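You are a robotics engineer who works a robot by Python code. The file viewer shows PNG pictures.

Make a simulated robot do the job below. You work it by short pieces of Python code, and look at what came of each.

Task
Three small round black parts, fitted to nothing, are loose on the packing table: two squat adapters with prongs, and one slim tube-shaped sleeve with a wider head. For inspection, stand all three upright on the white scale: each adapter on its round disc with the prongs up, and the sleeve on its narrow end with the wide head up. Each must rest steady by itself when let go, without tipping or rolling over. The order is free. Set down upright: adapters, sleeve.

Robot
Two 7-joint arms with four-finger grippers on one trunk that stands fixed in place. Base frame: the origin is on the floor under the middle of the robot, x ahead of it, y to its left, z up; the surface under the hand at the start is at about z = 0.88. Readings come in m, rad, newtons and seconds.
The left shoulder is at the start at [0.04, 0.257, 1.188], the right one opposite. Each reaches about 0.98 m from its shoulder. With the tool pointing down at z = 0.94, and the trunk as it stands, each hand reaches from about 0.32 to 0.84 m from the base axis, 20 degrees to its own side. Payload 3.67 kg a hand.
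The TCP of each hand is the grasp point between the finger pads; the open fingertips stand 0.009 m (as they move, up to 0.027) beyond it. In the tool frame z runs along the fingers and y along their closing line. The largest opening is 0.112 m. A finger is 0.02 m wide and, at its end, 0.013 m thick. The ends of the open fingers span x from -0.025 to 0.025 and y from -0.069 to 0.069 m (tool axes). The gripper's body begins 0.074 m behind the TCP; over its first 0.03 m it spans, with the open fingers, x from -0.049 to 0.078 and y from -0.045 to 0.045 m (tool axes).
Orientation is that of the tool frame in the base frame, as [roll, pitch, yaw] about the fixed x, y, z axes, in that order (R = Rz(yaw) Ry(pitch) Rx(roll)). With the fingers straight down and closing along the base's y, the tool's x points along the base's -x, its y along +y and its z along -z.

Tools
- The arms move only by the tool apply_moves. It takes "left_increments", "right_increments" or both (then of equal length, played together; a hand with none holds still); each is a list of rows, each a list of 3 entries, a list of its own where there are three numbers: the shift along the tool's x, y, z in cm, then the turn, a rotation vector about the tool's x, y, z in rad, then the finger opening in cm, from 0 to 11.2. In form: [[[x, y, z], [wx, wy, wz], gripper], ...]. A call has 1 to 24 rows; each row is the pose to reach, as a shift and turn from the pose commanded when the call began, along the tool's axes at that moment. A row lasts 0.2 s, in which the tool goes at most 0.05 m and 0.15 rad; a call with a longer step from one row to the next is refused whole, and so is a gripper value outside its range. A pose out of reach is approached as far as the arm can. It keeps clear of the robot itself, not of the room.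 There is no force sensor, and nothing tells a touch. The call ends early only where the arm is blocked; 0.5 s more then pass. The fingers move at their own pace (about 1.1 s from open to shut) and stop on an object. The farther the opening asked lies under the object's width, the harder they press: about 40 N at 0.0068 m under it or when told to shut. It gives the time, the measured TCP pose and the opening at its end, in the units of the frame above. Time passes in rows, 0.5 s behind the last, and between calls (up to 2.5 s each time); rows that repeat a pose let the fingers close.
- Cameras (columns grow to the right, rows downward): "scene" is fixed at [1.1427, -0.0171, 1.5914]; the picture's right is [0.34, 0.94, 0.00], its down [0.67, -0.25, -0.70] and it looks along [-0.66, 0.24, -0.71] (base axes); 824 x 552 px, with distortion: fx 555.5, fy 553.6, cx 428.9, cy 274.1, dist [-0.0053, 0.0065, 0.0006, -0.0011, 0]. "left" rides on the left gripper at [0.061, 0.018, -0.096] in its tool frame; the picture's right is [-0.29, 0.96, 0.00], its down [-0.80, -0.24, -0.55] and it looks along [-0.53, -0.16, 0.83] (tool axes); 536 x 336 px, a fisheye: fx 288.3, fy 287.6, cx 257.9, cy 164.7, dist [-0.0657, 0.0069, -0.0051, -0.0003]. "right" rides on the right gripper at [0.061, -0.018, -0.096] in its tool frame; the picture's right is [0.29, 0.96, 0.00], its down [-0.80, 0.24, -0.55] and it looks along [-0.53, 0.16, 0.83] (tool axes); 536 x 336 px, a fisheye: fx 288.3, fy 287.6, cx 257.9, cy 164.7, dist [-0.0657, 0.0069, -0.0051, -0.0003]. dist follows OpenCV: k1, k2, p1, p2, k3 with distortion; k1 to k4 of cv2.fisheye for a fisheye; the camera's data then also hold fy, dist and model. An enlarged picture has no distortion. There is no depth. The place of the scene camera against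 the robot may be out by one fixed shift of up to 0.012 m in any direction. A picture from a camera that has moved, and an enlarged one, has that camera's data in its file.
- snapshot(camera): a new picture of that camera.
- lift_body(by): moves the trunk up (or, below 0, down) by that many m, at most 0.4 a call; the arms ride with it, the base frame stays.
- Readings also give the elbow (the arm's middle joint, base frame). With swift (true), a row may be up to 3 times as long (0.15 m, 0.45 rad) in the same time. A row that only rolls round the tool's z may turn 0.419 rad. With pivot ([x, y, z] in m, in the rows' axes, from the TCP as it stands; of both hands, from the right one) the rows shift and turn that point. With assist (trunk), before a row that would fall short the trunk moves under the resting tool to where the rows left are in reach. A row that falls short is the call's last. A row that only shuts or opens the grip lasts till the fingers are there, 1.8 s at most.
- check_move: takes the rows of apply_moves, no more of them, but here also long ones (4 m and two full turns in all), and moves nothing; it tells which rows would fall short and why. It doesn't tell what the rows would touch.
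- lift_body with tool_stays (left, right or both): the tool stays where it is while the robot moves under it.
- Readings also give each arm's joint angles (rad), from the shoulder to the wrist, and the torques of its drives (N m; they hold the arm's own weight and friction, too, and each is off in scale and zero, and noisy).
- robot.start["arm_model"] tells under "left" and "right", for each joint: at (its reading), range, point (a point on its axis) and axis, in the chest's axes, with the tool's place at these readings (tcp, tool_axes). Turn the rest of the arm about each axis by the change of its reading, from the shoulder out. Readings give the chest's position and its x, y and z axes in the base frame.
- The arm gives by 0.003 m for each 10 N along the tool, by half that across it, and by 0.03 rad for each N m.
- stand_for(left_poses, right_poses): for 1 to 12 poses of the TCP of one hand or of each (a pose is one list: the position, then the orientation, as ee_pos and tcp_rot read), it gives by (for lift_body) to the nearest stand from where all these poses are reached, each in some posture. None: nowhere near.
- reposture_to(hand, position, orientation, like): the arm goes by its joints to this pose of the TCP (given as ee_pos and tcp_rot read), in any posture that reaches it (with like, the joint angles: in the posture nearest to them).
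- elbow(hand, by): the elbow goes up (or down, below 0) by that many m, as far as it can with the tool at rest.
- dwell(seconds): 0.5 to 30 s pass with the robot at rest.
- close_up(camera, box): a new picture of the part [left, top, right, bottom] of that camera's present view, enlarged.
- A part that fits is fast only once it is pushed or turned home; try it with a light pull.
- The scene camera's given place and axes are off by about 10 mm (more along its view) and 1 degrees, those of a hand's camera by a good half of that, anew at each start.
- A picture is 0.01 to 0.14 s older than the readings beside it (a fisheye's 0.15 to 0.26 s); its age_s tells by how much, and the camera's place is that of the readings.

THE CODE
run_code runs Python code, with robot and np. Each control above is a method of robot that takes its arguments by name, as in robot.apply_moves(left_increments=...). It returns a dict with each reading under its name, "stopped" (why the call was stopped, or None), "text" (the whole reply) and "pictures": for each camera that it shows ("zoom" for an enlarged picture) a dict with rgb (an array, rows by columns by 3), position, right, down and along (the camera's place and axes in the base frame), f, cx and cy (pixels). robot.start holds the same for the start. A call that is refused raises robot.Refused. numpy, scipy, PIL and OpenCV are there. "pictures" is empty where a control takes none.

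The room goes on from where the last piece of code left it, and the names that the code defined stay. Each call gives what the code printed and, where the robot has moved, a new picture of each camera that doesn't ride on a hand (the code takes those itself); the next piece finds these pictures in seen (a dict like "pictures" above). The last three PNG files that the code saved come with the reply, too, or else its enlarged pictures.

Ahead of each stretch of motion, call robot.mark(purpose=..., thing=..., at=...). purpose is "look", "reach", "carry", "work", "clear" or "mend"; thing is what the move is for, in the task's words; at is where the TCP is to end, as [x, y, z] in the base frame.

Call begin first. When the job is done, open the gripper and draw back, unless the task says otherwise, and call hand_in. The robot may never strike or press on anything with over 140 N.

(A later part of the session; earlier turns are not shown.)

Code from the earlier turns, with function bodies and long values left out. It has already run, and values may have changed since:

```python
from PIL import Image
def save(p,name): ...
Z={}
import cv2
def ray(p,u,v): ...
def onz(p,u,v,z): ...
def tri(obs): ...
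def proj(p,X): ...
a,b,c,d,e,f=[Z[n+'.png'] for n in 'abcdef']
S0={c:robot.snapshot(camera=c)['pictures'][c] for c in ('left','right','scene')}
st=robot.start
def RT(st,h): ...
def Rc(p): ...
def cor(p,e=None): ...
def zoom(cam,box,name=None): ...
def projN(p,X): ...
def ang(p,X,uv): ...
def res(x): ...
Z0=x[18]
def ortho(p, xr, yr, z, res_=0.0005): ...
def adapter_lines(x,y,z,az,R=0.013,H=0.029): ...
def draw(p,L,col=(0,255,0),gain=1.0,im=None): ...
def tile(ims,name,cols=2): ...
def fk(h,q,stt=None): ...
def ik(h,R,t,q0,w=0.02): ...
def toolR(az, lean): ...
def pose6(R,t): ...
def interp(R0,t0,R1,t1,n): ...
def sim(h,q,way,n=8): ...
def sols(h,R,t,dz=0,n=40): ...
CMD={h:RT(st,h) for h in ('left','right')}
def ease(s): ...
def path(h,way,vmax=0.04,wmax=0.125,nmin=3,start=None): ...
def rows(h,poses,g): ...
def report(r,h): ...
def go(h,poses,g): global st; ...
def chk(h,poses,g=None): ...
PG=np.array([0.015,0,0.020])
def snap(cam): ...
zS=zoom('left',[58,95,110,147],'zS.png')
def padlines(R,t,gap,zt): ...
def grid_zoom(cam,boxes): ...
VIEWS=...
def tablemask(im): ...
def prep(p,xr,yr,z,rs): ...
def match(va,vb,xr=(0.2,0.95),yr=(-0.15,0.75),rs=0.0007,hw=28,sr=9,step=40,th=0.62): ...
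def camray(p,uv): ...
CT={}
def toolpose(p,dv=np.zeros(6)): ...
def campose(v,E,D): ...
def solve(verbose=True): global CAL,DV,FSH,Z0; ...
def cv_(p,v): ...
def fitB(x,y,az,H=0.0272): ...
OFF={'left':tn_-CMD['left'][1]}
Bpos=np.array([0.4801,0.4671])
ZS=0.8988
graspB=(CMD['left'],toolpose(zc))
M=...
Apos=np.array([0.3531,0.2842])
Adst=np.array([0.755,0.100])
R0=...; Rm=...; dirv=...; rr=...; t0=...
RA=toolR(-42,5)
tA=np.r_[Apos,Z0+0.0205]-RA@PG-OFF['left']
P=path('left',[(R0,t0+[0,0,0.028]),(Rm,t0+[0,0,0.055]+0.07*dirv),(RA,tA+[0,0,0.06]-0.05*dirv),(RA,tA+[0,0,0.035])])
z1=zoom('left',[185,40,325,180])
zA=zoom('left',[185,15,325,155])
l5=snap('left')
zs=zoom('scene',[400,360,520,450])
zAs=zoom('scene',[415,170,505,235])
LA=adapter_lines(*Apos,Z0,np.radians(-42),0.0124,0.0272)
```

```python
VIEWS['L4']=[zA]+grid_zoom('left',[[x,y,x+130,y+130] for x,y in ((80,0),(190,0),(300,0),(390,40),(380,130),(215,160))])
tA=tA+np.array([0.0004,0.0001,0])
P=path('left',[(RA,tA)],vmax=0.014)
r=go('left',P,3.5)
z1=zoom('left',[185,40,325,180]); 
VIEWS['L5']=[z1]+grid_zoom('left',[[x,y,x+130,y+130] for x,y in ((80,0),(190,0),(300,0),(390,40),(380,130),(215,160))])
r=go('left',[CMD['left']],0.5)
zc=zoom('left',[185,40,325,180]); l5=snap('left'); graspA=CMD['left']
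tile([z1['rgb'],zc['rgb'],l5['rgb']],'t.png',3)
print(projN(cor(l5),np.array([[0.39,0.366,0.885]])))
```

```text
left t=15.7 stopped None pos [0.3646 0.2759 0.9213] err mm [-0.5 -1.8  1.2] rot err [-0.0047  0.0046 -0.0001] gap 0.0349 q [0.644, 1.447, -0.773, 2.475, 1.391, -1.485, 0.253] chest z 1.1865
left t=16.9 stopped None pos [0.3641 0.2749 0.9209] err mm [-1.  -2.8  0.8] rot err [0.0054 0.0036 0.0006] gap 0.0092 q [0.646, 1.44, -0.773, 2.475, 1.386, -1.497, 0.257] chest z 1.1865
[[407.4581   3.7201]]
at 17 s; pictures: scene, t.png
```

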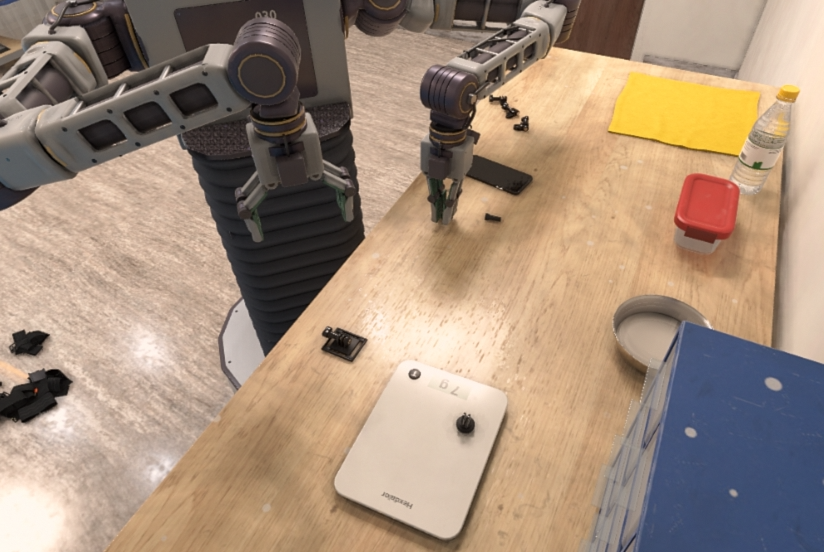

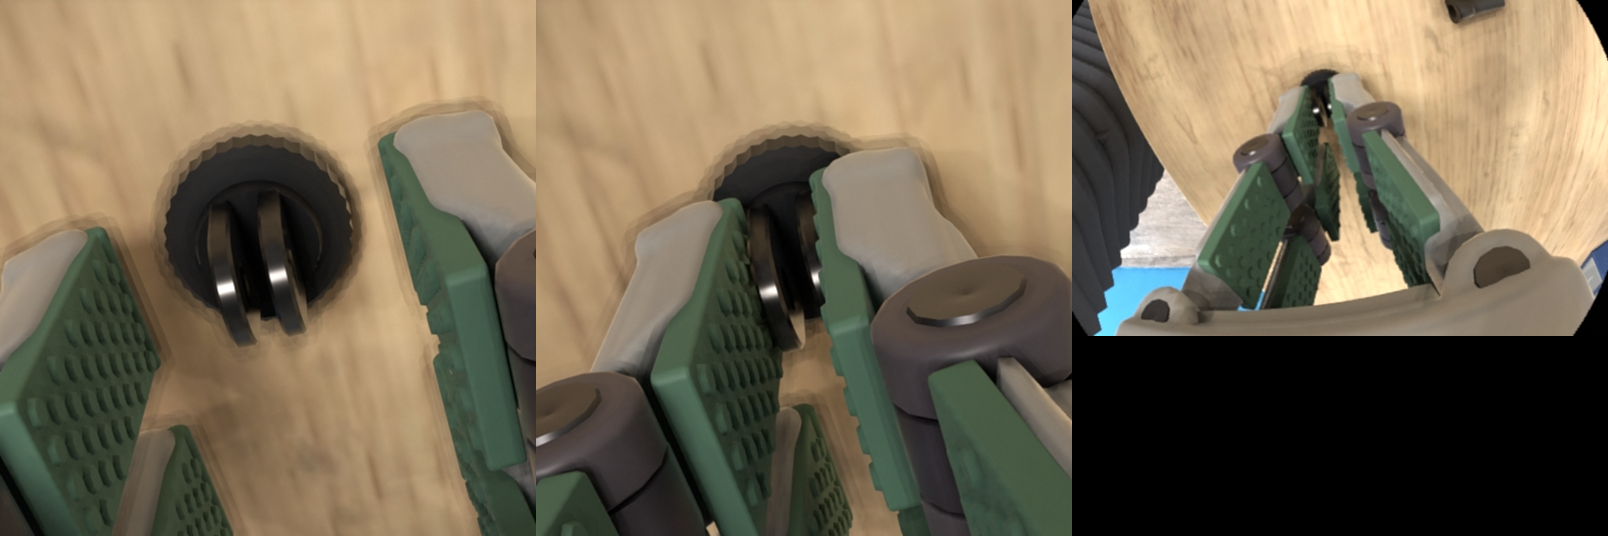

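```python
zS2=zoom('left',[368,0,440,40],'zS2.png')
VIEWS['L6']=[zc,zS2]+grid_zoom('left',[[x,y,x+130,y+130] for x,y in ((80,0),(190,0),(300,0),(390,40),(380,130))])
R0,t0=CMD['left']; tdst=t0+np.r_[Adst-Apos,0.0183]
dirv=np.r_[(Adst-Apos)/np.linalg.norm(Adst-Apos),0]
P=path('left',[(R0,t0+[0,0,0.025]+0.004*dirv),(R0,t0+[0,0,0.06]+0.08*dirv),(R0,tdst+[0,0,0.042]-0.06*dirv),(R0,tdst+[0,0,0.008])])
rr=chk('left',P,0.5)
if 'every row is in reach' in rr['text']:
    robot.mark(purpose='carry',thing='second adapter',at=[float(v) for v in tdst])
    r=go('left',P,0.5)
    z1=zoom('left',[185,40,325,180]); z2=zoom('scene',[385,365,505,445]); l6=snap('left'); zr=zoom('right',[245,185,345,285])
    tile([z1['rgb'],z2['rgb'],l6['rgb'],zr['rgb']],'t.png')
```

```text
15 rows: every row is in reach
left t=20.9 stopped None pos [0.7657 0.0912 0.9468] err mm [-1.3 -2.3  0.4] rot err [ 0.002   0.0013 -0.0005] gap 0.0092 q [1.354, 0.138, -1.068, 0.756, 1.091, -1.634, -0.208] chest z 1.1881
at 21 s; pictures: scene, zS2.png, t.png
```

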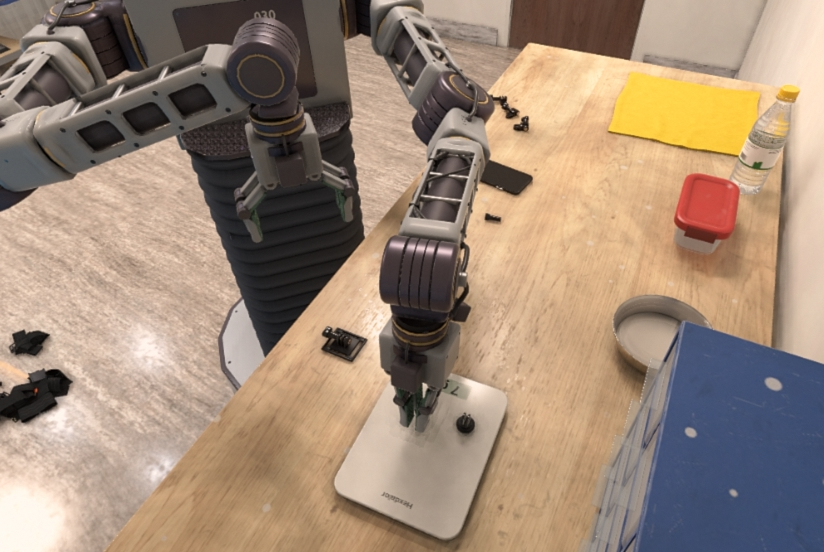

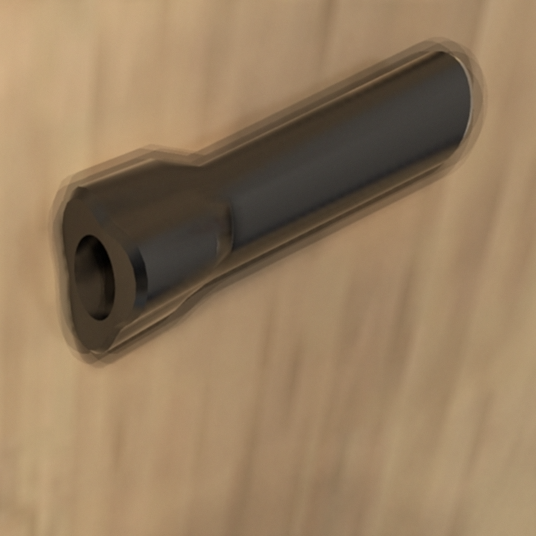

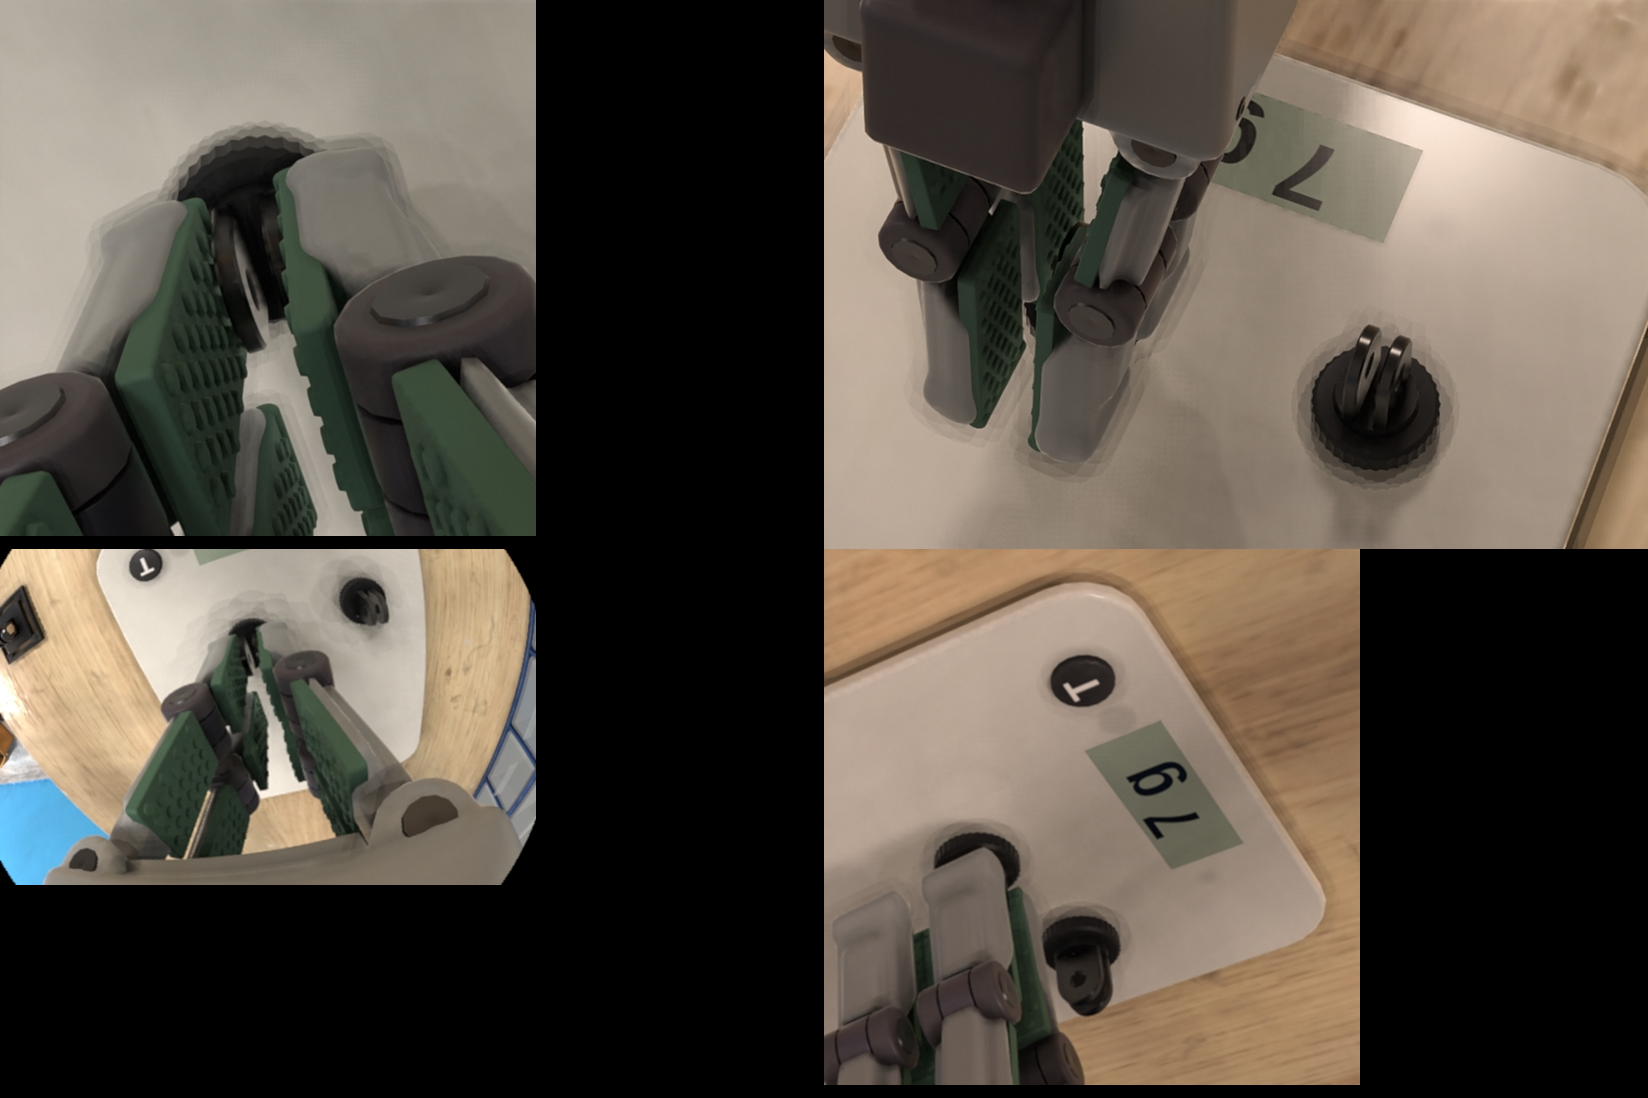

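```python
VIEWS['L7']=grid_zoom('left',[[x,y,x+130,y+130] for x,y in ((10,0),(30,80),(390,0),(400,90))])
R0,t0=CMD['left']
P=[(R0,t0+[0,0,-dz]) for dz in (0.0035,0.0065,0.0082)]
r=go('left',P,0.5)
z1=zoom('left',[185,40,325,180]); zr=zoom('right',[245,185,345,285])
tile([z1['rgb'],zr['rgb']],'t.png',2)
```

```text
left t=21.8 stopped None pos [0.7663 0.0927 0.9394] err mm [-0.7 -0.8  1.2] rot err [ 0.002   0.0013 -0.0005] gap 0.0092 q [1.344, 0.14, -1.068, 0.756, 1.086, -1.623, -0.209] chest z 1.1881
at 22 s; pictures: scene, t.png
```

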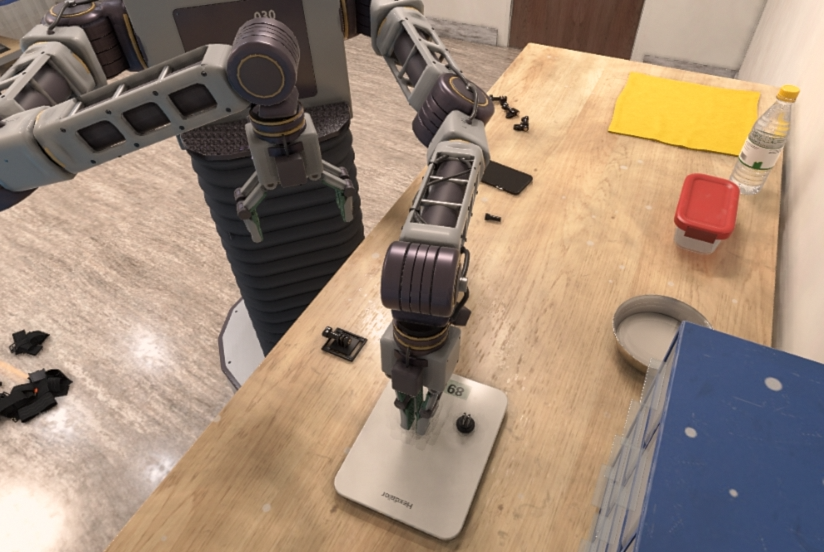

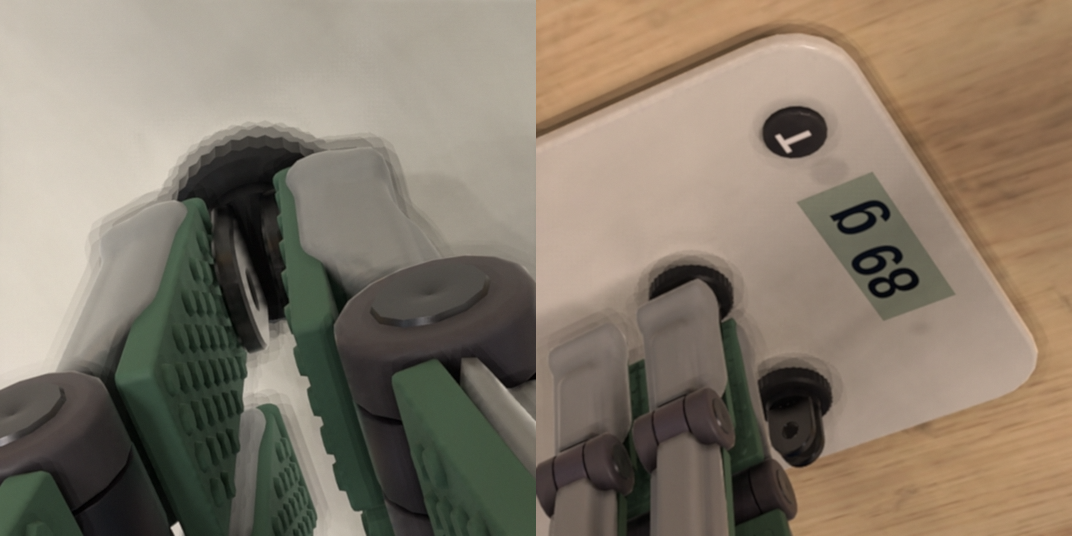

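```python
contactA=CMD['left']
def virt(h,R,t):
    p=dict(S0[h]); Rn,tn=CT[h]; p['position']=t+R@tn; p['right'],p['down'],p['along']=(R@Rn).T; return cor(p)
pts=np.array([[0.39,0.366,0.885],[0.788,0.05,0.91],[0.727,0.149,0.9]])
for az,lean,pos in ((-42,5,(0.47,0.53,1.08)),(-70,5,(0.5,0.53,1.06)),(-70,20,(0.5,0.53,1.03)),(-85,15,(0.55,0.52,1.03)),(-85,25,(0.53,0.55,1.0)),(-60,20,(0.45,0.55,1.03)),(-100,20,(0.58,0.52,1.02))):
    print(az,lean,pos,projN(virt('left',toolR(az,lean),np.array(pos)),pts).round(0).tolist())
```

```text
-42 5 (0.47, 0.53, 1.08) [[131.0, 131.0], [269.0, 311.0], [270.0, 286.0]]
-70 5 (0.5, 0.53, 1.06) [[162.0, 178.0], [376.0, 293.0], [367.0, 271.0]]
-70 20 (0.5, 0.53, 1.03) [[145.0, 155.0], [366.0, 245.0], [357.0, 225.0]]
-85 15 (0.55, 0.52, 1.03) [[150.0, 182.0], [411.0, 243.0], [394.0, 224.0]]
-85 25 (0.53, 0.55, 1.0) [[165.0, 184.0], [409.0, 219.0], [395.0, 205.0]]
-60 20 (0.45, 0.55, 1.03) [[161.0, 158.0], [340.0, 258.0], [336.0, 240.0]]
-100 20 (0.58, 0.52, 1.02) [[172.0, 191.0], [449.0, 203.0], [427.0, 188.0]]
at 22 s; pictures: none, as the robot has not moved
```

```python
Rp=toolR(-55,20); tp=np.array([0.47,0.55,1.04])
print(projN(virt('left',Rp,tp),pts).round(0).tolist())
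R0,t0=CMD['left']; dirv=tp-t0; dirv[2]=0; dirv/=np.linalg.norm(dirv)
P=path('left',[(R0,t0+[0,0,0.03]),(toolR(-44,8),t0+[0,0,0.065]+0.06*dirv),(Rp,tp)])
g=[3.5 if p[1][2]<t0[2]+0.06 else 11.2 for p in P]
rr=chk('left',P,g)
if 'every row is in reach' in rr['text']:
    robot.mark(purpose='clear',thing='second adapter',at=[float(v) for v in tp])
    r=go('left',[CMD['left']],3.5)
    r=go('left',P,g)
    l7=snap('left'); zs=zoom('scene',[385,360,520,450]); zr=zoom('right',[245,185,345,285])
    tile([l7['rgb'],zs['rgb'],zr['rgb']],'t.png',3)
```

```text
[[133.0, 145.0], [311.0, 260.0], [307.0, 241.0]]
17 rows: every row is in reach
left t=22.5 stopped None pos [0.7649 0.0912 0.9397] err mm [-2.1 -2.3  1.5] rot err [ 0.0033  0.0028 -0.0005] gap 0.0347 q [1.342, 0.14, -1.068, 0.754, 1.086, -1.623, -0.211] chest z 1.1881
left t=27.0 stopped None pos [0.4685 0.5472 1.0408] err mm [-1.5 -2.8  0.8] rot err [ 0.0006  0.0011 -0.0009] gap 0.1121 q [0.757, 1.789, -0.726, 1.792, 2.007, -1.358, -0.915] chest z 1.1865
at 27 s; pictures: scene
```

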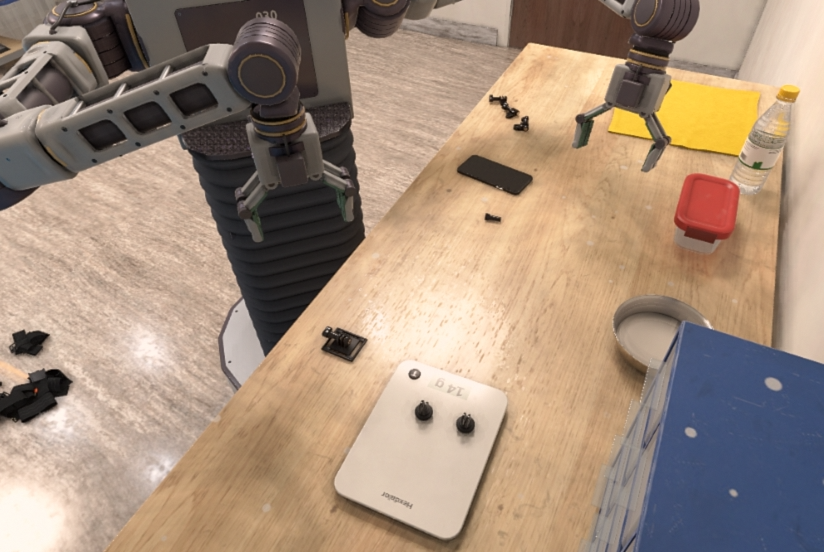

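```python
zS3=zoom('left',[110,122,156,168]); 
VIEWS['L8']=[zS3]+grid_zoom('left',[[x,y,x+130,y+130] for x,y in ((40,20),(140,0),(250,0),(150,110),(260,110))])
for va,vb in (('S','L4'),('L0','L4'),('L1','L4'),('S','L5'),('L4','L5'),('L1','L6'),('L4','L6'),('S','L6'),('S','L7'),('R0','L7'),('L3','L7'),('S','L8'),('L1','L8'),('L4','L8')):
    m=match(va,vb,step=30); M+=m; print(va,vb,len(m),np.median([x[5] for x in m],0)*1000 if m else None)
solve()
hs=zoom('scene',[478,207,508,229])
SV=[(Z['h1.png'],'L0'),(zS,'L1'),(zS2,'L6'),(zS3,'L8'),(Z['h3.png'],'R0'),(hs,None)]
tile([draw(p,[],gain=2.0) for p,v in SV],'t.png',2)
```

```text
S L4 81 [-2.2748  1.6385]
L0 L4 67 [-1.2322  1.556 ]
L1 L4 8 [-2.1782  3.3877]
S L5 33 [-4.2668  0.7951]
L4 L5 42 [-2.4292 -0.5536]
L1 L6 6 [-2.7065  0.6183]
L4 L6 39 [-0.4019 -2.5803]
S L6 40 [-1.9619 -1.032 ]
S L7 18 [-1.1924  0.0776]
R0 L7 34 [0.0365 0.8555]
L3 L7 7 [-0.1348  3.0144]
S L8 131 [ 0.3473 -1.2866]
L1 L8 43 [0.1919 0.0425]
L4 L8 82 [ 2.6409 -3.0089]
pads rms 0.41323609407774875
S L0 77 median mm 0.13746840791103804
S L1 31 median mm 0.12996349493648585
L0 L1 43 median mm 0.17828824224246154
S R0 59 median mm 0.809984784706487
L0 R0 97 median mm 0.3402076824837299
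S L2 12 median mm 0.09042733424176252
L1 L2 13 median mm 0.10457405901706994
L0 L2 12 median mm 0.07217282346128495
S L3 3 median mm 0.284134979705504
R0 L3 6 median mm 0.38722418404256076
S L4 81 median mm 0.10239734291936037
L0 L4 67 median mm 0.14477262979341587
L1 L4 8 median mm 0.07674574753765598
S L5 33 median mm 0.1052922259161968
L4 L5 42 median mm 0.0749113549348903
L1 L6 6 median mm 0.03724542641956594
L4 L6 39 median mm 0.0640616355281609
S L6 40 median mm 0.10661661272331216
S L7 18 median mm 0.08345697479828998
R0 L7 34 median mm 0.23901360768348454
L3 L7 7 median mm 0.13163149878425026
S L8 131 median mm 0.1100686187282831
L1 L8 43 median mm 0.04854233670432101
L4 L8 82 median mm 0.06156245536583668
{'left': array([-0.0033,  0.0027,  0.0027,  0.0014, -0.0023,  0.0128]), 'right': array([-0.0036,  0.0048,  0.0097, -0.0046, -0.0061, -0.0028]), 'scene': array([-0.0033,  0.0048,  0.0167, -0.0017, -0.0186, -0.0006])} 
Z0 0.8806143144931174 +- 0.0007448403873209229 {'open': array([0.0566, 0.0081]), 'g35': array([0.0179, 0.0246])}
{'L0': array([-0.1, -0.2,  0.1,  0.9, -0.3,  2. ]), 'R0': array([-0.1,  0. , -0.1, -0. , -0.1, -0. ]), 'L1': array([ 1.1,  0.2, -1.8, -1.5,  0.5, -0.1]), 'L2': array([-0.9, -0.3,  0.2, -0.2,  0.3, -0.3]), 'L3': array([-0.2,  0.4, -0.8,  0.8, -0.5, -0.4]), 'L4': array([-0.4, -0.9,  0.6,  0.1, -0.3, -2.5]), 'L5': array([ 0.3, -0.5,  1.6, -0.8,  0.7, -1.4]), 'L6': array([ 0.2,  1. ,  0.2, -0.5, -0.4,  0.9]), 'L7': array([ 0.2, -0.4,  0.7,  1.5, -0.4,  0.8]), 'L8': array([-0.1,  0.7, -0.6,  0.3,  0.8,  0.6])}
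at 27 s; pictures: t.png
```

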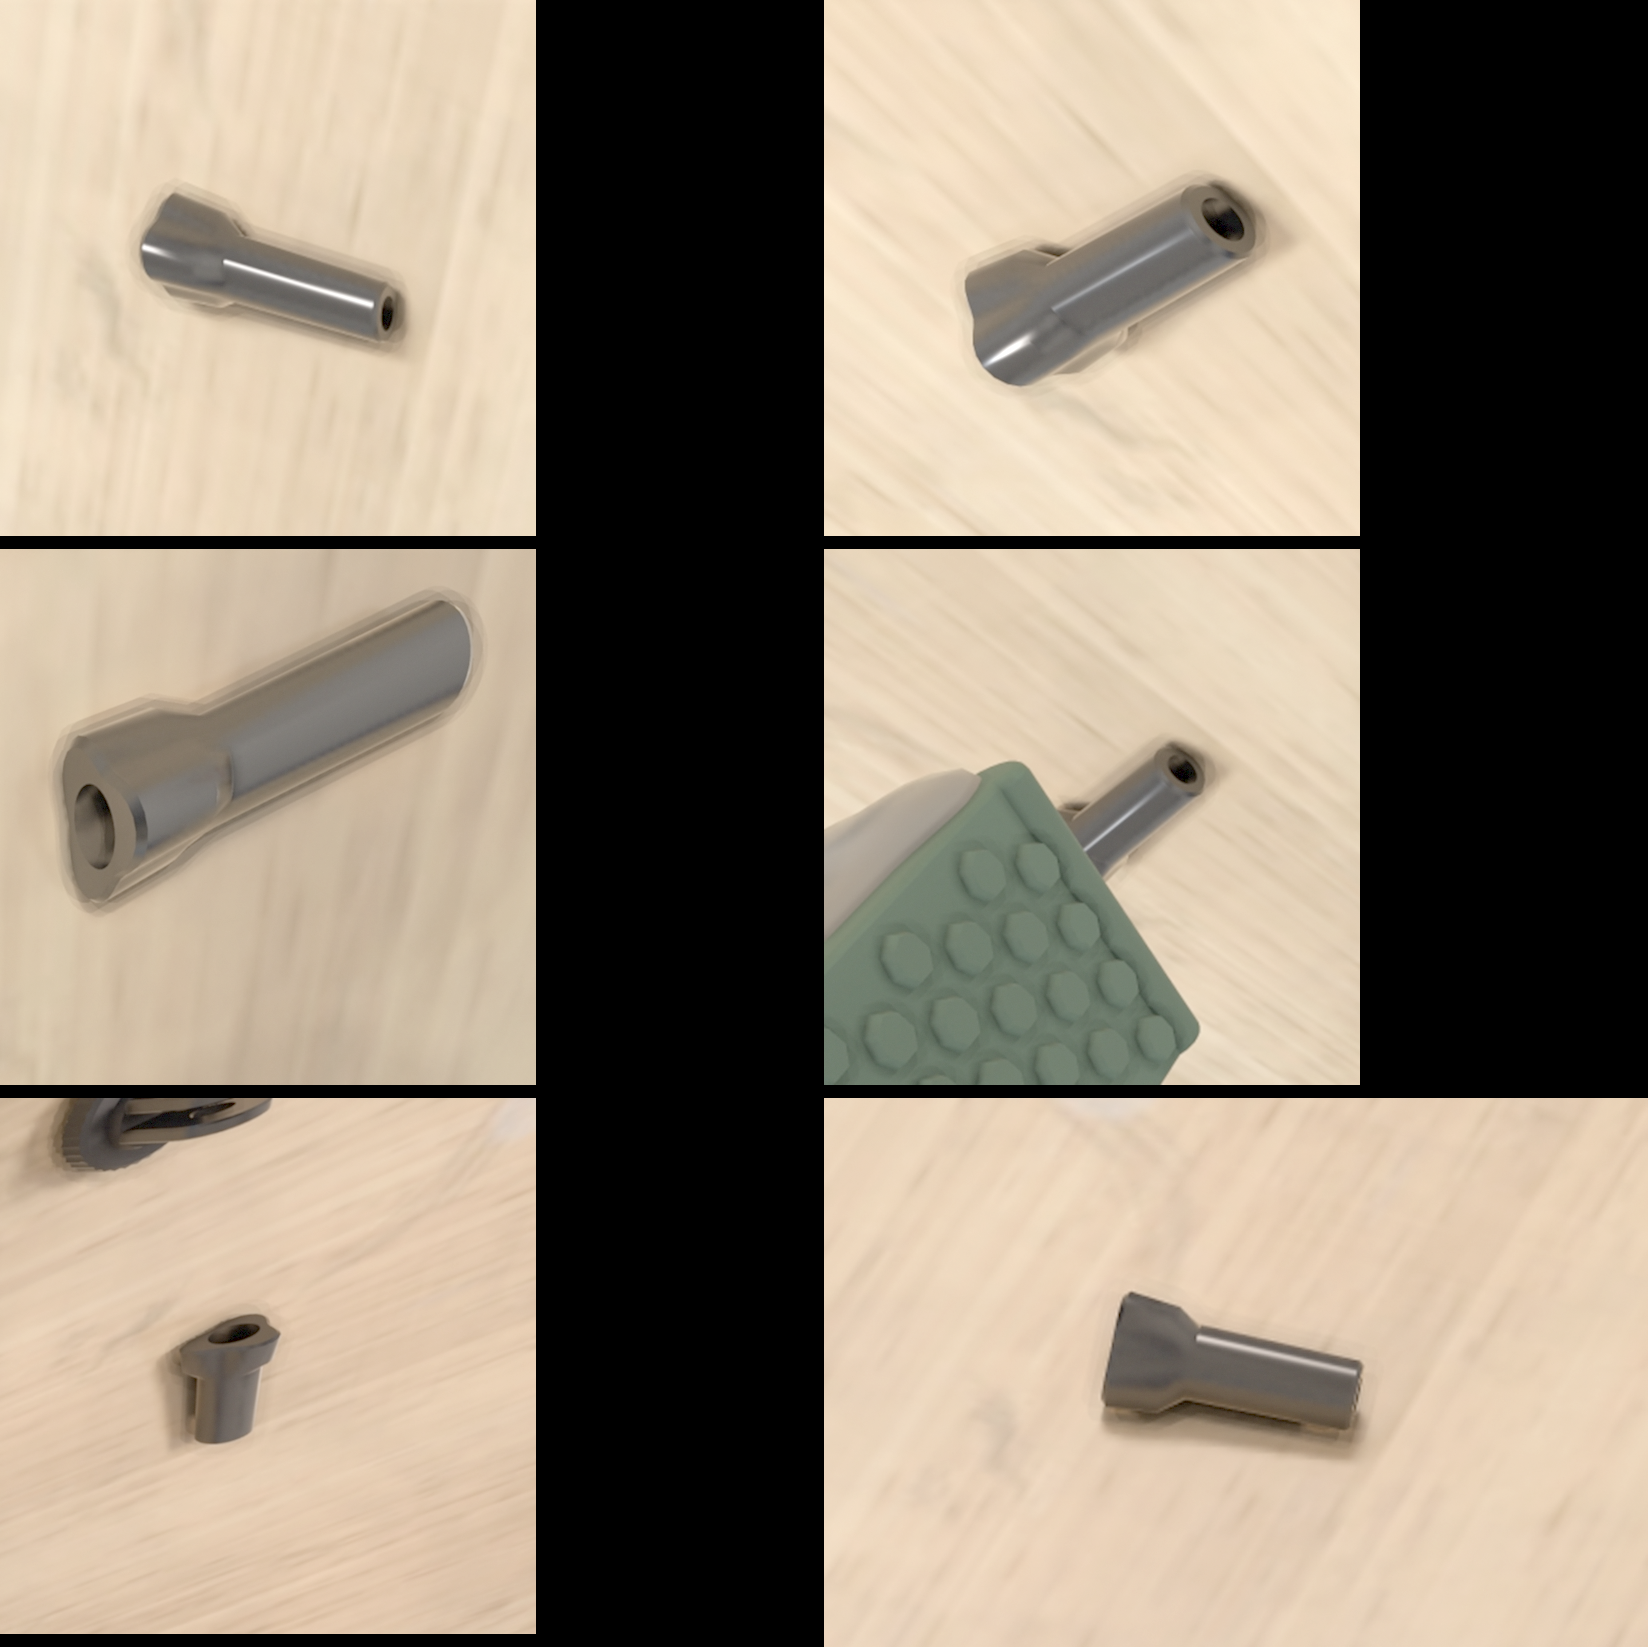

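```python
old=VIEWS['R0']; VIEWS['R0']=[old[0],f]; VIEWS['R1']=old[1:]; DV['R1']=np.zeros(6)
M=[m for m in M if 'R0' not in (m[1][0],m[2][0])]
for va,vb in (('S','R0'),('L0','R0'),('S','R1'),('L0','R1'),('L7','R1'),('L4','R1'),('L4','R0')):
    m=match(va,vb); M+=m; print(va,vb,len(m))
solve()
Q=[cv_(p,v) for p,v in SV]
N_=tri([(Q[0],387,314),(Q[1],398,218),(Q[3],358,220),(Q[5],535,297)]); H_=tri([(Q[2],95,277),(Q[4],234,235)]); print(N_,H_)
Np,Hp=N_[0],H_[0]; s_=Np-Hp; SL=np.linalg.norm(s_); s_/=SL; print(SL,s_,np.degrees(np.arctan2(s_[1],s_[0])),np.degrees(np.arcsin(s_[2])),Np[2]-Z0,Hp[2]-Z0)
def sleeve_lines(H,s,up,roll=0,L=0.031,r=0.0043,r0=0.0066,r1=0.0012):
    s=s/np.linalg.norm(s); e1=up-s*(up@s); e1/=np.linalg.norm(e1); e2=np.cross(s,e1); th=np.linspace(0,2*np.pi,73)[:,None]; Ls=[]
    def ring(d,rr): return H+d*s+rr*(np.cos(th)*e1+np.sin(th)*e2)
    lob=r0+r1*np.cos(3*(th-roll))
    Ls=[ring(0.0004,lob),ring(0.007,lob*0.9),ring(0.010,r),ring(L-0.0004,r),ring(L,0.0025),ring(0,0.0033)]
    return Ls
SLn=sleeve_lines(Hp,s_,np.array([0,0,1.]),L=SL)
tile([draw(q,SLn,gain=2.0) for q in Q],'t.png',2)
```

```text
S R0 53
L0 R0 102
S R1 45
L0 R1 74
L7 R1 9
L4 R1 20
L4 R0 23
pads rms 0.42500125617298906
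S L0 77 median mm 0.12869218296611493
S L1 31 median mm 0.12496084803600133
L0 L1 43 median mm 0.17269685057099415
S L2 12 median mm 0.09720069303385402
L1 L2 13 median mm 0.09906835214694674
L0 L2 12 median mm 0.0677079964887544
S L3 3 median mm 0.1864485716937726
S L4 81 median mm 0.1057547530808294
L0 L4 67 median mm 0.1363590293240473
L1 L4 8 median mm 0.07405228086489211
S L5 33 median mm 0.09232329307838089
L4 L5 42 median mm 0.07551883049404509
L1 L6 6 median mm 0.03272517664931444
L4 L6 39 median mm 0.06294176941420243
S L6 40 median mm 0.10520005864565155
S L7 18 median mm 0.08866001510933078
L3 L7 7 median mm 0.13253910835531454
S L8 131 median mm 0.1091577901042678
L1 L8 43 median mm 0.04545977552269855
L4 L8 82 median mm 0.06321542184327195
S R0 53 median mm 0.1983710327180793
L0 R0 102 median mm 0.2829054623592504
S R1 45 median mm 0.10048615491670182
L0 R1 74 median mm 0.1940773487335153
L7 R1 9 median mm 0.08367501267220837
L4 R1 20 median mm 0.09101644378789167
L4 R0 23 median mm 0.15933240891849634
{'left': array([-0.0033,  0.0027,  0.0026,  0.0013, -0.0023,  0.0127]), 'right': array([-0.0034,  0.0049,  0.0097, -0.004 , -0.0071, -0.0024]), 'scene': array([-0.003 ,  0.0048,  0.0162, -0.0016, -0.019 , -0.0006])} 
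Z0 0.8806581011109627 +- 0.0007346111942814887 {'open': array([0.0567, 0.0081]), 'g35': array([0.018 , 0.0246])}
{'L0': array([-0.1, -0.2,  0.2,  1.1, -0.1,  2.2]), 'R0': array([-0.3,  0.2,  0. , -0.1, -1.3,  0.5]), 'L1': array([ 1.1,  0.2, -1.7, -1.3,  0.5,  0.1]), 'L2': array([-0.9, -0.2,  0.3, -0.2,  0.3, -0.3]), 'L3': array([-0.2,  0.4, -1. ,  0.7, -0.4, -0.4]), 'L4': array([-0.4, -1. ,  0.5,  0.2, -0.3, -2.4]), 'L5': array([ 0.3, -0.6,  1.6, -0.8,  0.6, -1.3]), 'L6': array([ 0.2,  0.9,  0.3, -0.5, -0.4,  1. ]), 'L7': array([ 0.4, -0.3,  0.7,  0.7, -0.5, -0. ]), 'L8': array([-0.1,  0.7, -0.5,  0.5,  0.8,  0.8]), 'R1': array([ 0. , -0.1, -0.3,  0.1,  1.2, -0.6])}
(array([0.3988, 0.3792, 0.8852]), [0.0006, 0.0004, 0.0002, 0.0001]) (array([0.3807, 0.3535, 0.8871]), [0.0001, 0.0001])
0.03147361441375472 [ 0.5762  0.8151 -0.0609] 54.744109720588746 -3.4916842098044047 0.00454238733188761 0.006459246010884101
at 27 s; pictures: t.png
```

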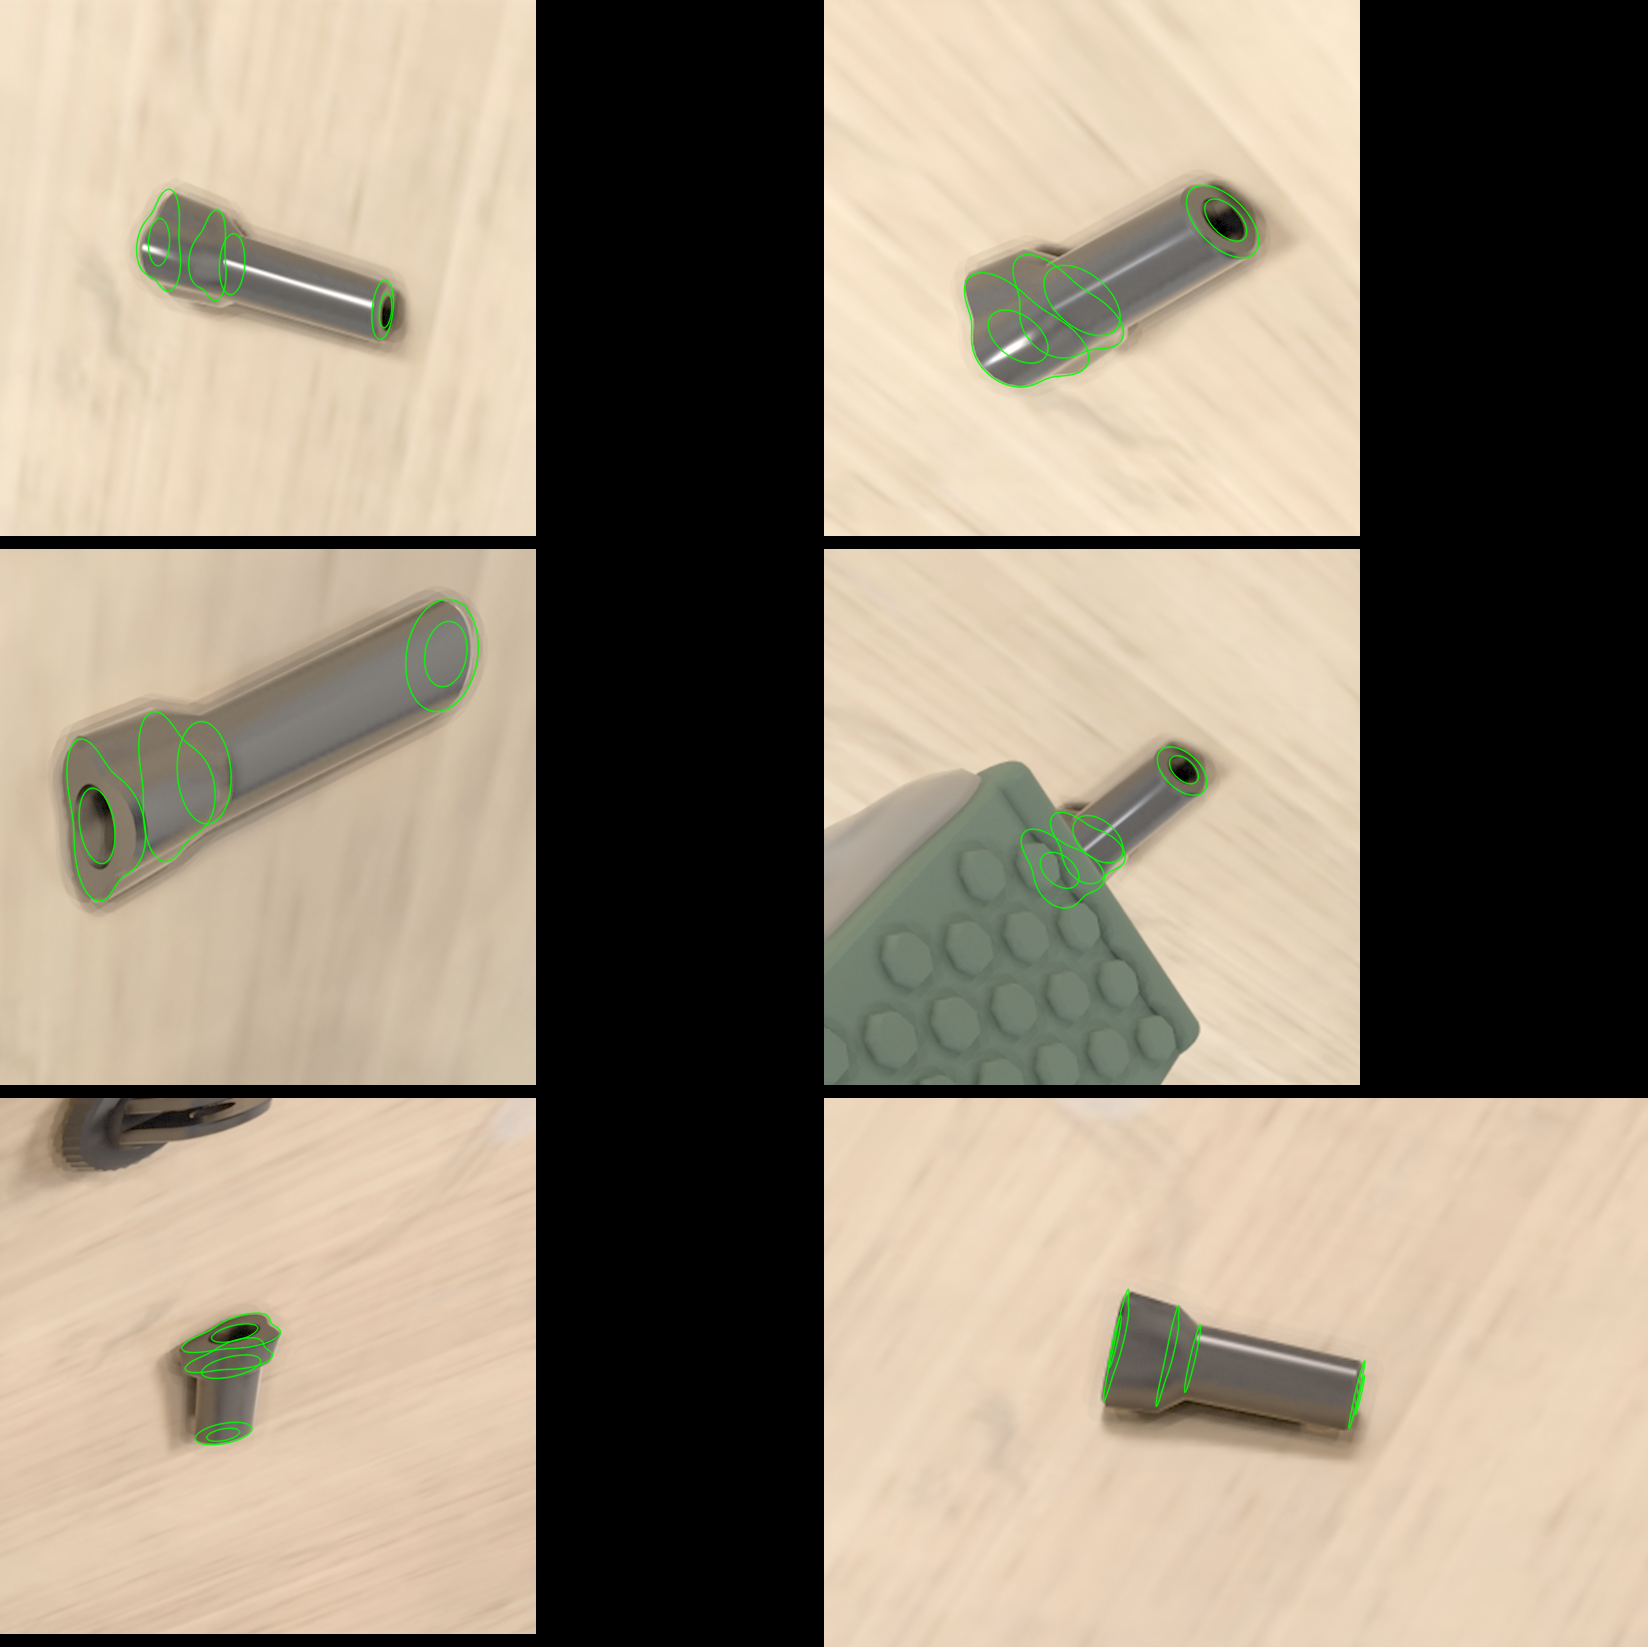

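```python
AZ=54.7; ALEAN=72.5
Rs=toolR(AZ+180,-ALEAN); sh=np.array([np.cos(np.radians(AZ)),np.sin(np.radians(AZ)),0])
ZT=0.0256; CORN=np.array([-0.025,0,ZT])
corner=np.r_[(Hp+0.0072*sh)[:2],Z0+0.001]
tS=corner-Rs@CORN; print('grasp tcp',tS)
pre=tS-0.035*sh+np.array([0,0,0.04])
qg,e1,e2=ik('right',Rs,tS,np.array([1.2,-0.05,-1.8,1.77,-0.1,-0.9,-1.65]),0.01); print(qg,e1,e2,fk('right',qg)[2][3])
qp,e1,e2=ik('right',Rs,pre,qg,0.01); print(qp,e1,e2,fk('right',qp)[2][3])
q0=np.array(st['right_joint angles'])
for s in np.linspace(0,1,11):
    R,t,p_=fk('right',q0+(qp-q0)*s); tips=np.array([t+R@np.array([x,y,0.009]) for x in(-.025,.025) for y in (-.07,.07)])
    print('%.1f'%s,t.round(3),R[:,2].round(2),'low tip %.3f'%tips[:,2].min(),'wrist',p_[5].round(3),'elbow',p_[3].round(3))
sT=Rs.T@s_; NT=Rs.T@(Np-tS); print('sleeve axis in tool',sT,'end in tool',NT)
lean_p=np.degrees(np.arctan2(sT[0],sT[2])); print(lean_p)
for spot in ((0.788,0.048),(0.79,0.03)):
  for az in (20,40,60):
    Rq=toolR(az,lean_p); tq=np.r_[spot,ZS]-Rq@NT
    print(spot,az,tq)
    sim('right',qg,[('up',Rs,tS+[0,0,0.06]),('over',Rq,tq+[0,0,0.06]),('down',Rq,tq)],n=12)
```

```text
grasp tcp [0.3751 0.3456 0.9132]
[ 1.1704 -0.0496 -1.8248  1.784  -0.1574 -0.9507 -1.634 ] 2.763444128544094e-07 3.7366022608865145e-06 [ 0.3582 -0.2082  1.0438]
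[ 1.2221  0.0147 -1.7929  1.9516 -0.0947 -1.0404 -1.6708] 9.130443210458315e-07 4.744641310501275e-06 [ 0.3678 -0.2305  1.0606]
0.0 [0.502 0.005 1.087] [ 0. -0. -1.] low tip 1.078 wrist [0.502 0.005 1.308] elbow [ 0.378 -0.355  1.184]
0.1 [0.458 0.087 1.06 ] [-0.13  0.26 -0.96] low tip 1.030 wrist [0.487 0.03  1.272] elbow [ 0.381 -0.343  1.172]
0.2 [0.407 0.161 1.053] [-0.28  0.48 -0.83] low tip 1.005 wrist [0.468 0.054 1.237] elbow [ 0.384 -0.33   1.159]
0.3 [0.361 0.222 1.063] [-0.39  0.67 -0.64] low tip 1.001 wrist [0.447 0.074 1.204] elbow [ 0.385 -0.318  1.146]
0.4 [0.327 0.271 1.081] [-0.43  0.81 -0.41] low tip 1.012 wrist [0.422 0.092 1.171] elbow [ 0.385 -0.305  1.134]
0.5 [0.312 0.309 1.098] [-0.38  0.91 -0.19] low tip 1.030 wrist [0.395 0.108 1.141] elbow [ 0.384 -0.292  1.121]
0.6 [0.313 0.336 1.105] [-0.24  0.97 -0.03] low tip 1.044 wrist [0.366 0.121 1.112] elbow [ 0.383 -0.28   1.109]
0.7 [0.326 0.352 1.094] [-0.04  1.    0.04] low tip 1.043 wrist [0.334 0.131 1.085] elbow [ 0.38  -0.267  1.096]
0.8 [0.343 0.356 1.062] [0.19 0.98 0.  ] low tip 1.023 wrist [0.302 0.138 1.061] elbow [ 0.377 -0.255  1.084]
0.9 [0.354 0.345 1.013] [ 0.39  0.91 -0.12] low tip 0.982 wrist [0.268 0.143 1.039] elbow [ 0.373 -0.243  1.072]
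1.0 [0.355 0.317 0.953] [ 0.55  0.78 -0.3 ] low tip 0.927 wrist [0.233 0.145 1.02 ] elbow [ 0.368 -0.231  1.061]
sleeve axis in tool [ 0.2421 -0.0008  0.9703] end in tool [-0.0143 -0.      0.0476]
14.008314758022305
(0.788, 0.048) 20 [0.7641 0.0393 0.9415]
up [ 1.26 -0.05 -1.75  1.86 -0.02 -1.   -1.7 ] err 0.0000 elbow [ 0.37  -0.208  1.075] wrist [0.253 0.173 1.04 ]
over [ 1.94 -0.2  -2.56  0.68 -0.54  1.09 -2.93] err 0.0000 elbow [ 0.367 -0.168  1.285] wrist [0.714 0.021 1.216]
down [ 1.85 -0.2  -2.56  0.68 -0.59  1.01 -2.92] err 0.0000 elbow [ 0.374 -0.168  1.255] wrist [0.714 0.021 1.156]
(0.788, 0.048) 40 [0.7685 0.0317 0.9415]
up [ 1.26 -0.05 -1.75  1.86 -0.02 -1.   -1.7 ] err 0.0000 elbow [ 0.37  -0.208  1.075] wrist [0.253 0.173 1.04 ]
over [ 1.63  0.08 -1.62  0.85 -1.57  1.29 -2.99] err 0.0200 elbow [ 0.392 -0.254  1.208] wrist [ 0.702 -0.     1.213]
down [ 1.57  0.08 -1.69  0.84 -1.57  1.2  -2.99] err 0.0199 elbow [ 0.392 -0.252  1.185] wrist [0.702 0.    1.154]
(0.788, 0.048) 60 [0.7753 0.026  0.9415]
up [ 1.26 -0.05 -1.75  1.86 -0.02 -1.   -1.7 ] err 0.0000 elbow [ 0.37  -0.208  1.075] wrist [0.253 0.173 1.04 ]
over [ 1.4  -0.22 -0.47  0.42  0.58 -1.59 -0.62] err 0.0001 elbow [ 0.379 -0.164  1.158] wrist [ 0.748 -0.02   1.216]
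down [ 1.32 -0.22 -0.49  0.42  0.57 -1.51 -0.64] err 0.0000 elbow [ 0.375 -0.165  1.131] wrist [ 0.749 -0.02   1.156]
(0.79, 0.03) 20 [0.7661 0.0213 0.9415]
up [ 1.26 -0.05 -1.75  1.86 -0.02 -1.   -1.7 ] err 0.0000 elbow [ 0.37  -0.208  1.075] wrist [0.253 0.173 1.04 ]
over [ 1.96 -0.17 -2.56  0.73 -0.55  1.07 -2.95] err 0.0000 elbow [ 0.368 -0.181  1.292] wrist [0.716 0.003 1.216]
down [ 1.87 -0.17 -2.56  0.73 -0.6   0.99 -2.93] err 0.0000 elbow [ 0.376 -0.181  1.263] wrist [0.716 0.003 1.156]
(0.79, 0.03) 40 [0.7705 0.0137 0.9415]
up [ 1.26 -0.05 -1.75  1.86 -0.02 -1.   -1.7 ] err 0.0000 elbow [ 0.37  -0.208  1.075] wrist [0.253 0.173 1.04 ]
over [ 1.64  0.13 -1.63  0.89 -1.57  1.29 -2.99] err 0.0208 elbow [ 0.392 -0.269  1.209] wrist [ 0.703 -0.017  1.213]
down [ 1.58  0.12 -1.69  0.88 -1.57  1.2  -2.99] err 0.0207 elbow [ 0.392 -0.267  1.186] wrist [ 0.703 -0.016  1.154]
(0.79, 0.03) 60 [0.7773 0.008  0.9415]
up [ 1.26 -0.05 -1.75  1.86 -0.02 -1.   -1.7 ] err 0.0000 elbow [ 0.37  -0.208  1.075] wrist [0.253 0.173 1.04 ]
over [ 1.37 -0.18 -0.48  0.49  0.59 -1.62 -0.63] err 0.0001 elbow [ 0.381 -0.178  1.147] wrist [ 0.75  -0.038  1.216]
down [ 1.29 -0.18 -0.5   0.49  0.58 -1.54 -0.64] err 0.0000 elbow [ 0.377 -0.179  1.12 ] wrist [ 0.751 -0.038  1.156]
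at 27 s; pictures: none, as the robot has not moved
```

```python
pre=tS-0.03*sh+np.array([0,0,0.06])
qp,e1,e2=ik('right',Rs,pre,np.array([1.25,0.0,-1.8,1.95,-0.1,-1.04,-1.65]),0.01); print(qp,e1,e2)
robot.mark(purpose='reach',thing='sleeve',at=[float(v) for v in tS])
p6=pose6(Rs,pre)
try:
    r=robot.reposture_to(hand='right',position=p6[:3],orientation=p6[3:],like=[float(v) for v in qp])
    st=r; CMD['right']=(Rs,pre.copy()); report(r,'right'); print(r['text'])
    r2=snap('right'); Image.fromarray(cv2.resize(r2['rgb'],None,fx=2,fy=2,interpolation=cv2.INTER_CUBIC)).save('l.png')
except robot.Refused as ex: print('refused',ex)
```

```text
[ 1.2729  0.0012 -1.7737  1.9584 -0.0392 -1.0498 -1.6697] 2.5369856745316103e-07 3.457004803834639e-06
right t=34.5 stopped None pos [0.3584 0.3219 0.974 ] err mm [0.6 0.8 0.8] rot err [ 0.     -0.0028 -0.0009] gap 0.1121 q [1.269, 0.007, -1.772, 1.976, -0.049, -1.061, -1.674] chest z 1.1871
t: 34.5
left_ee_pos: [0.4687, 0.5474, 1.0413]
left_tcp_rot: [-3.141, 0.348, 2.181]
left_finger_gap: 0.1121
left_joint angles: [0.806, 1.773, -0.761, 1.792, 1.99, -1.372, -0.906]
left_joint torques: [11.13, 15.18, 14.21, -1.6, 0.12, 0.25, 0.17]
left_elbow: [0.0208, 0.6026, 1.2398]
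right_ee_pos: [0.3584, 0.3219, 0.974]
right_tcp_rot: [3.134, -1.267, 0.961]
right_finger_gap: 0.1121
right_joint angles: [1.269, 0.007, -1.772, 1.976, -0.049, -1.061, -1.674]
right_joint torques: [17.48, -3.78, 13.07, 4.73, -1.46, 0.02, -0.28]
right_elbow: [0.3708, -0.2256, 1.0796]
trunk travel left (down, up): [-0.309, 0.205]
chest position: [0.0041, 0.0033, 1.1871]
chest axes: [[1.0, 0.0, -0.0033], [0.0, 1.0, -0.003], [0.0033, 0.003, 1.0]]
at 34 s; pictures: scene, l.png
```

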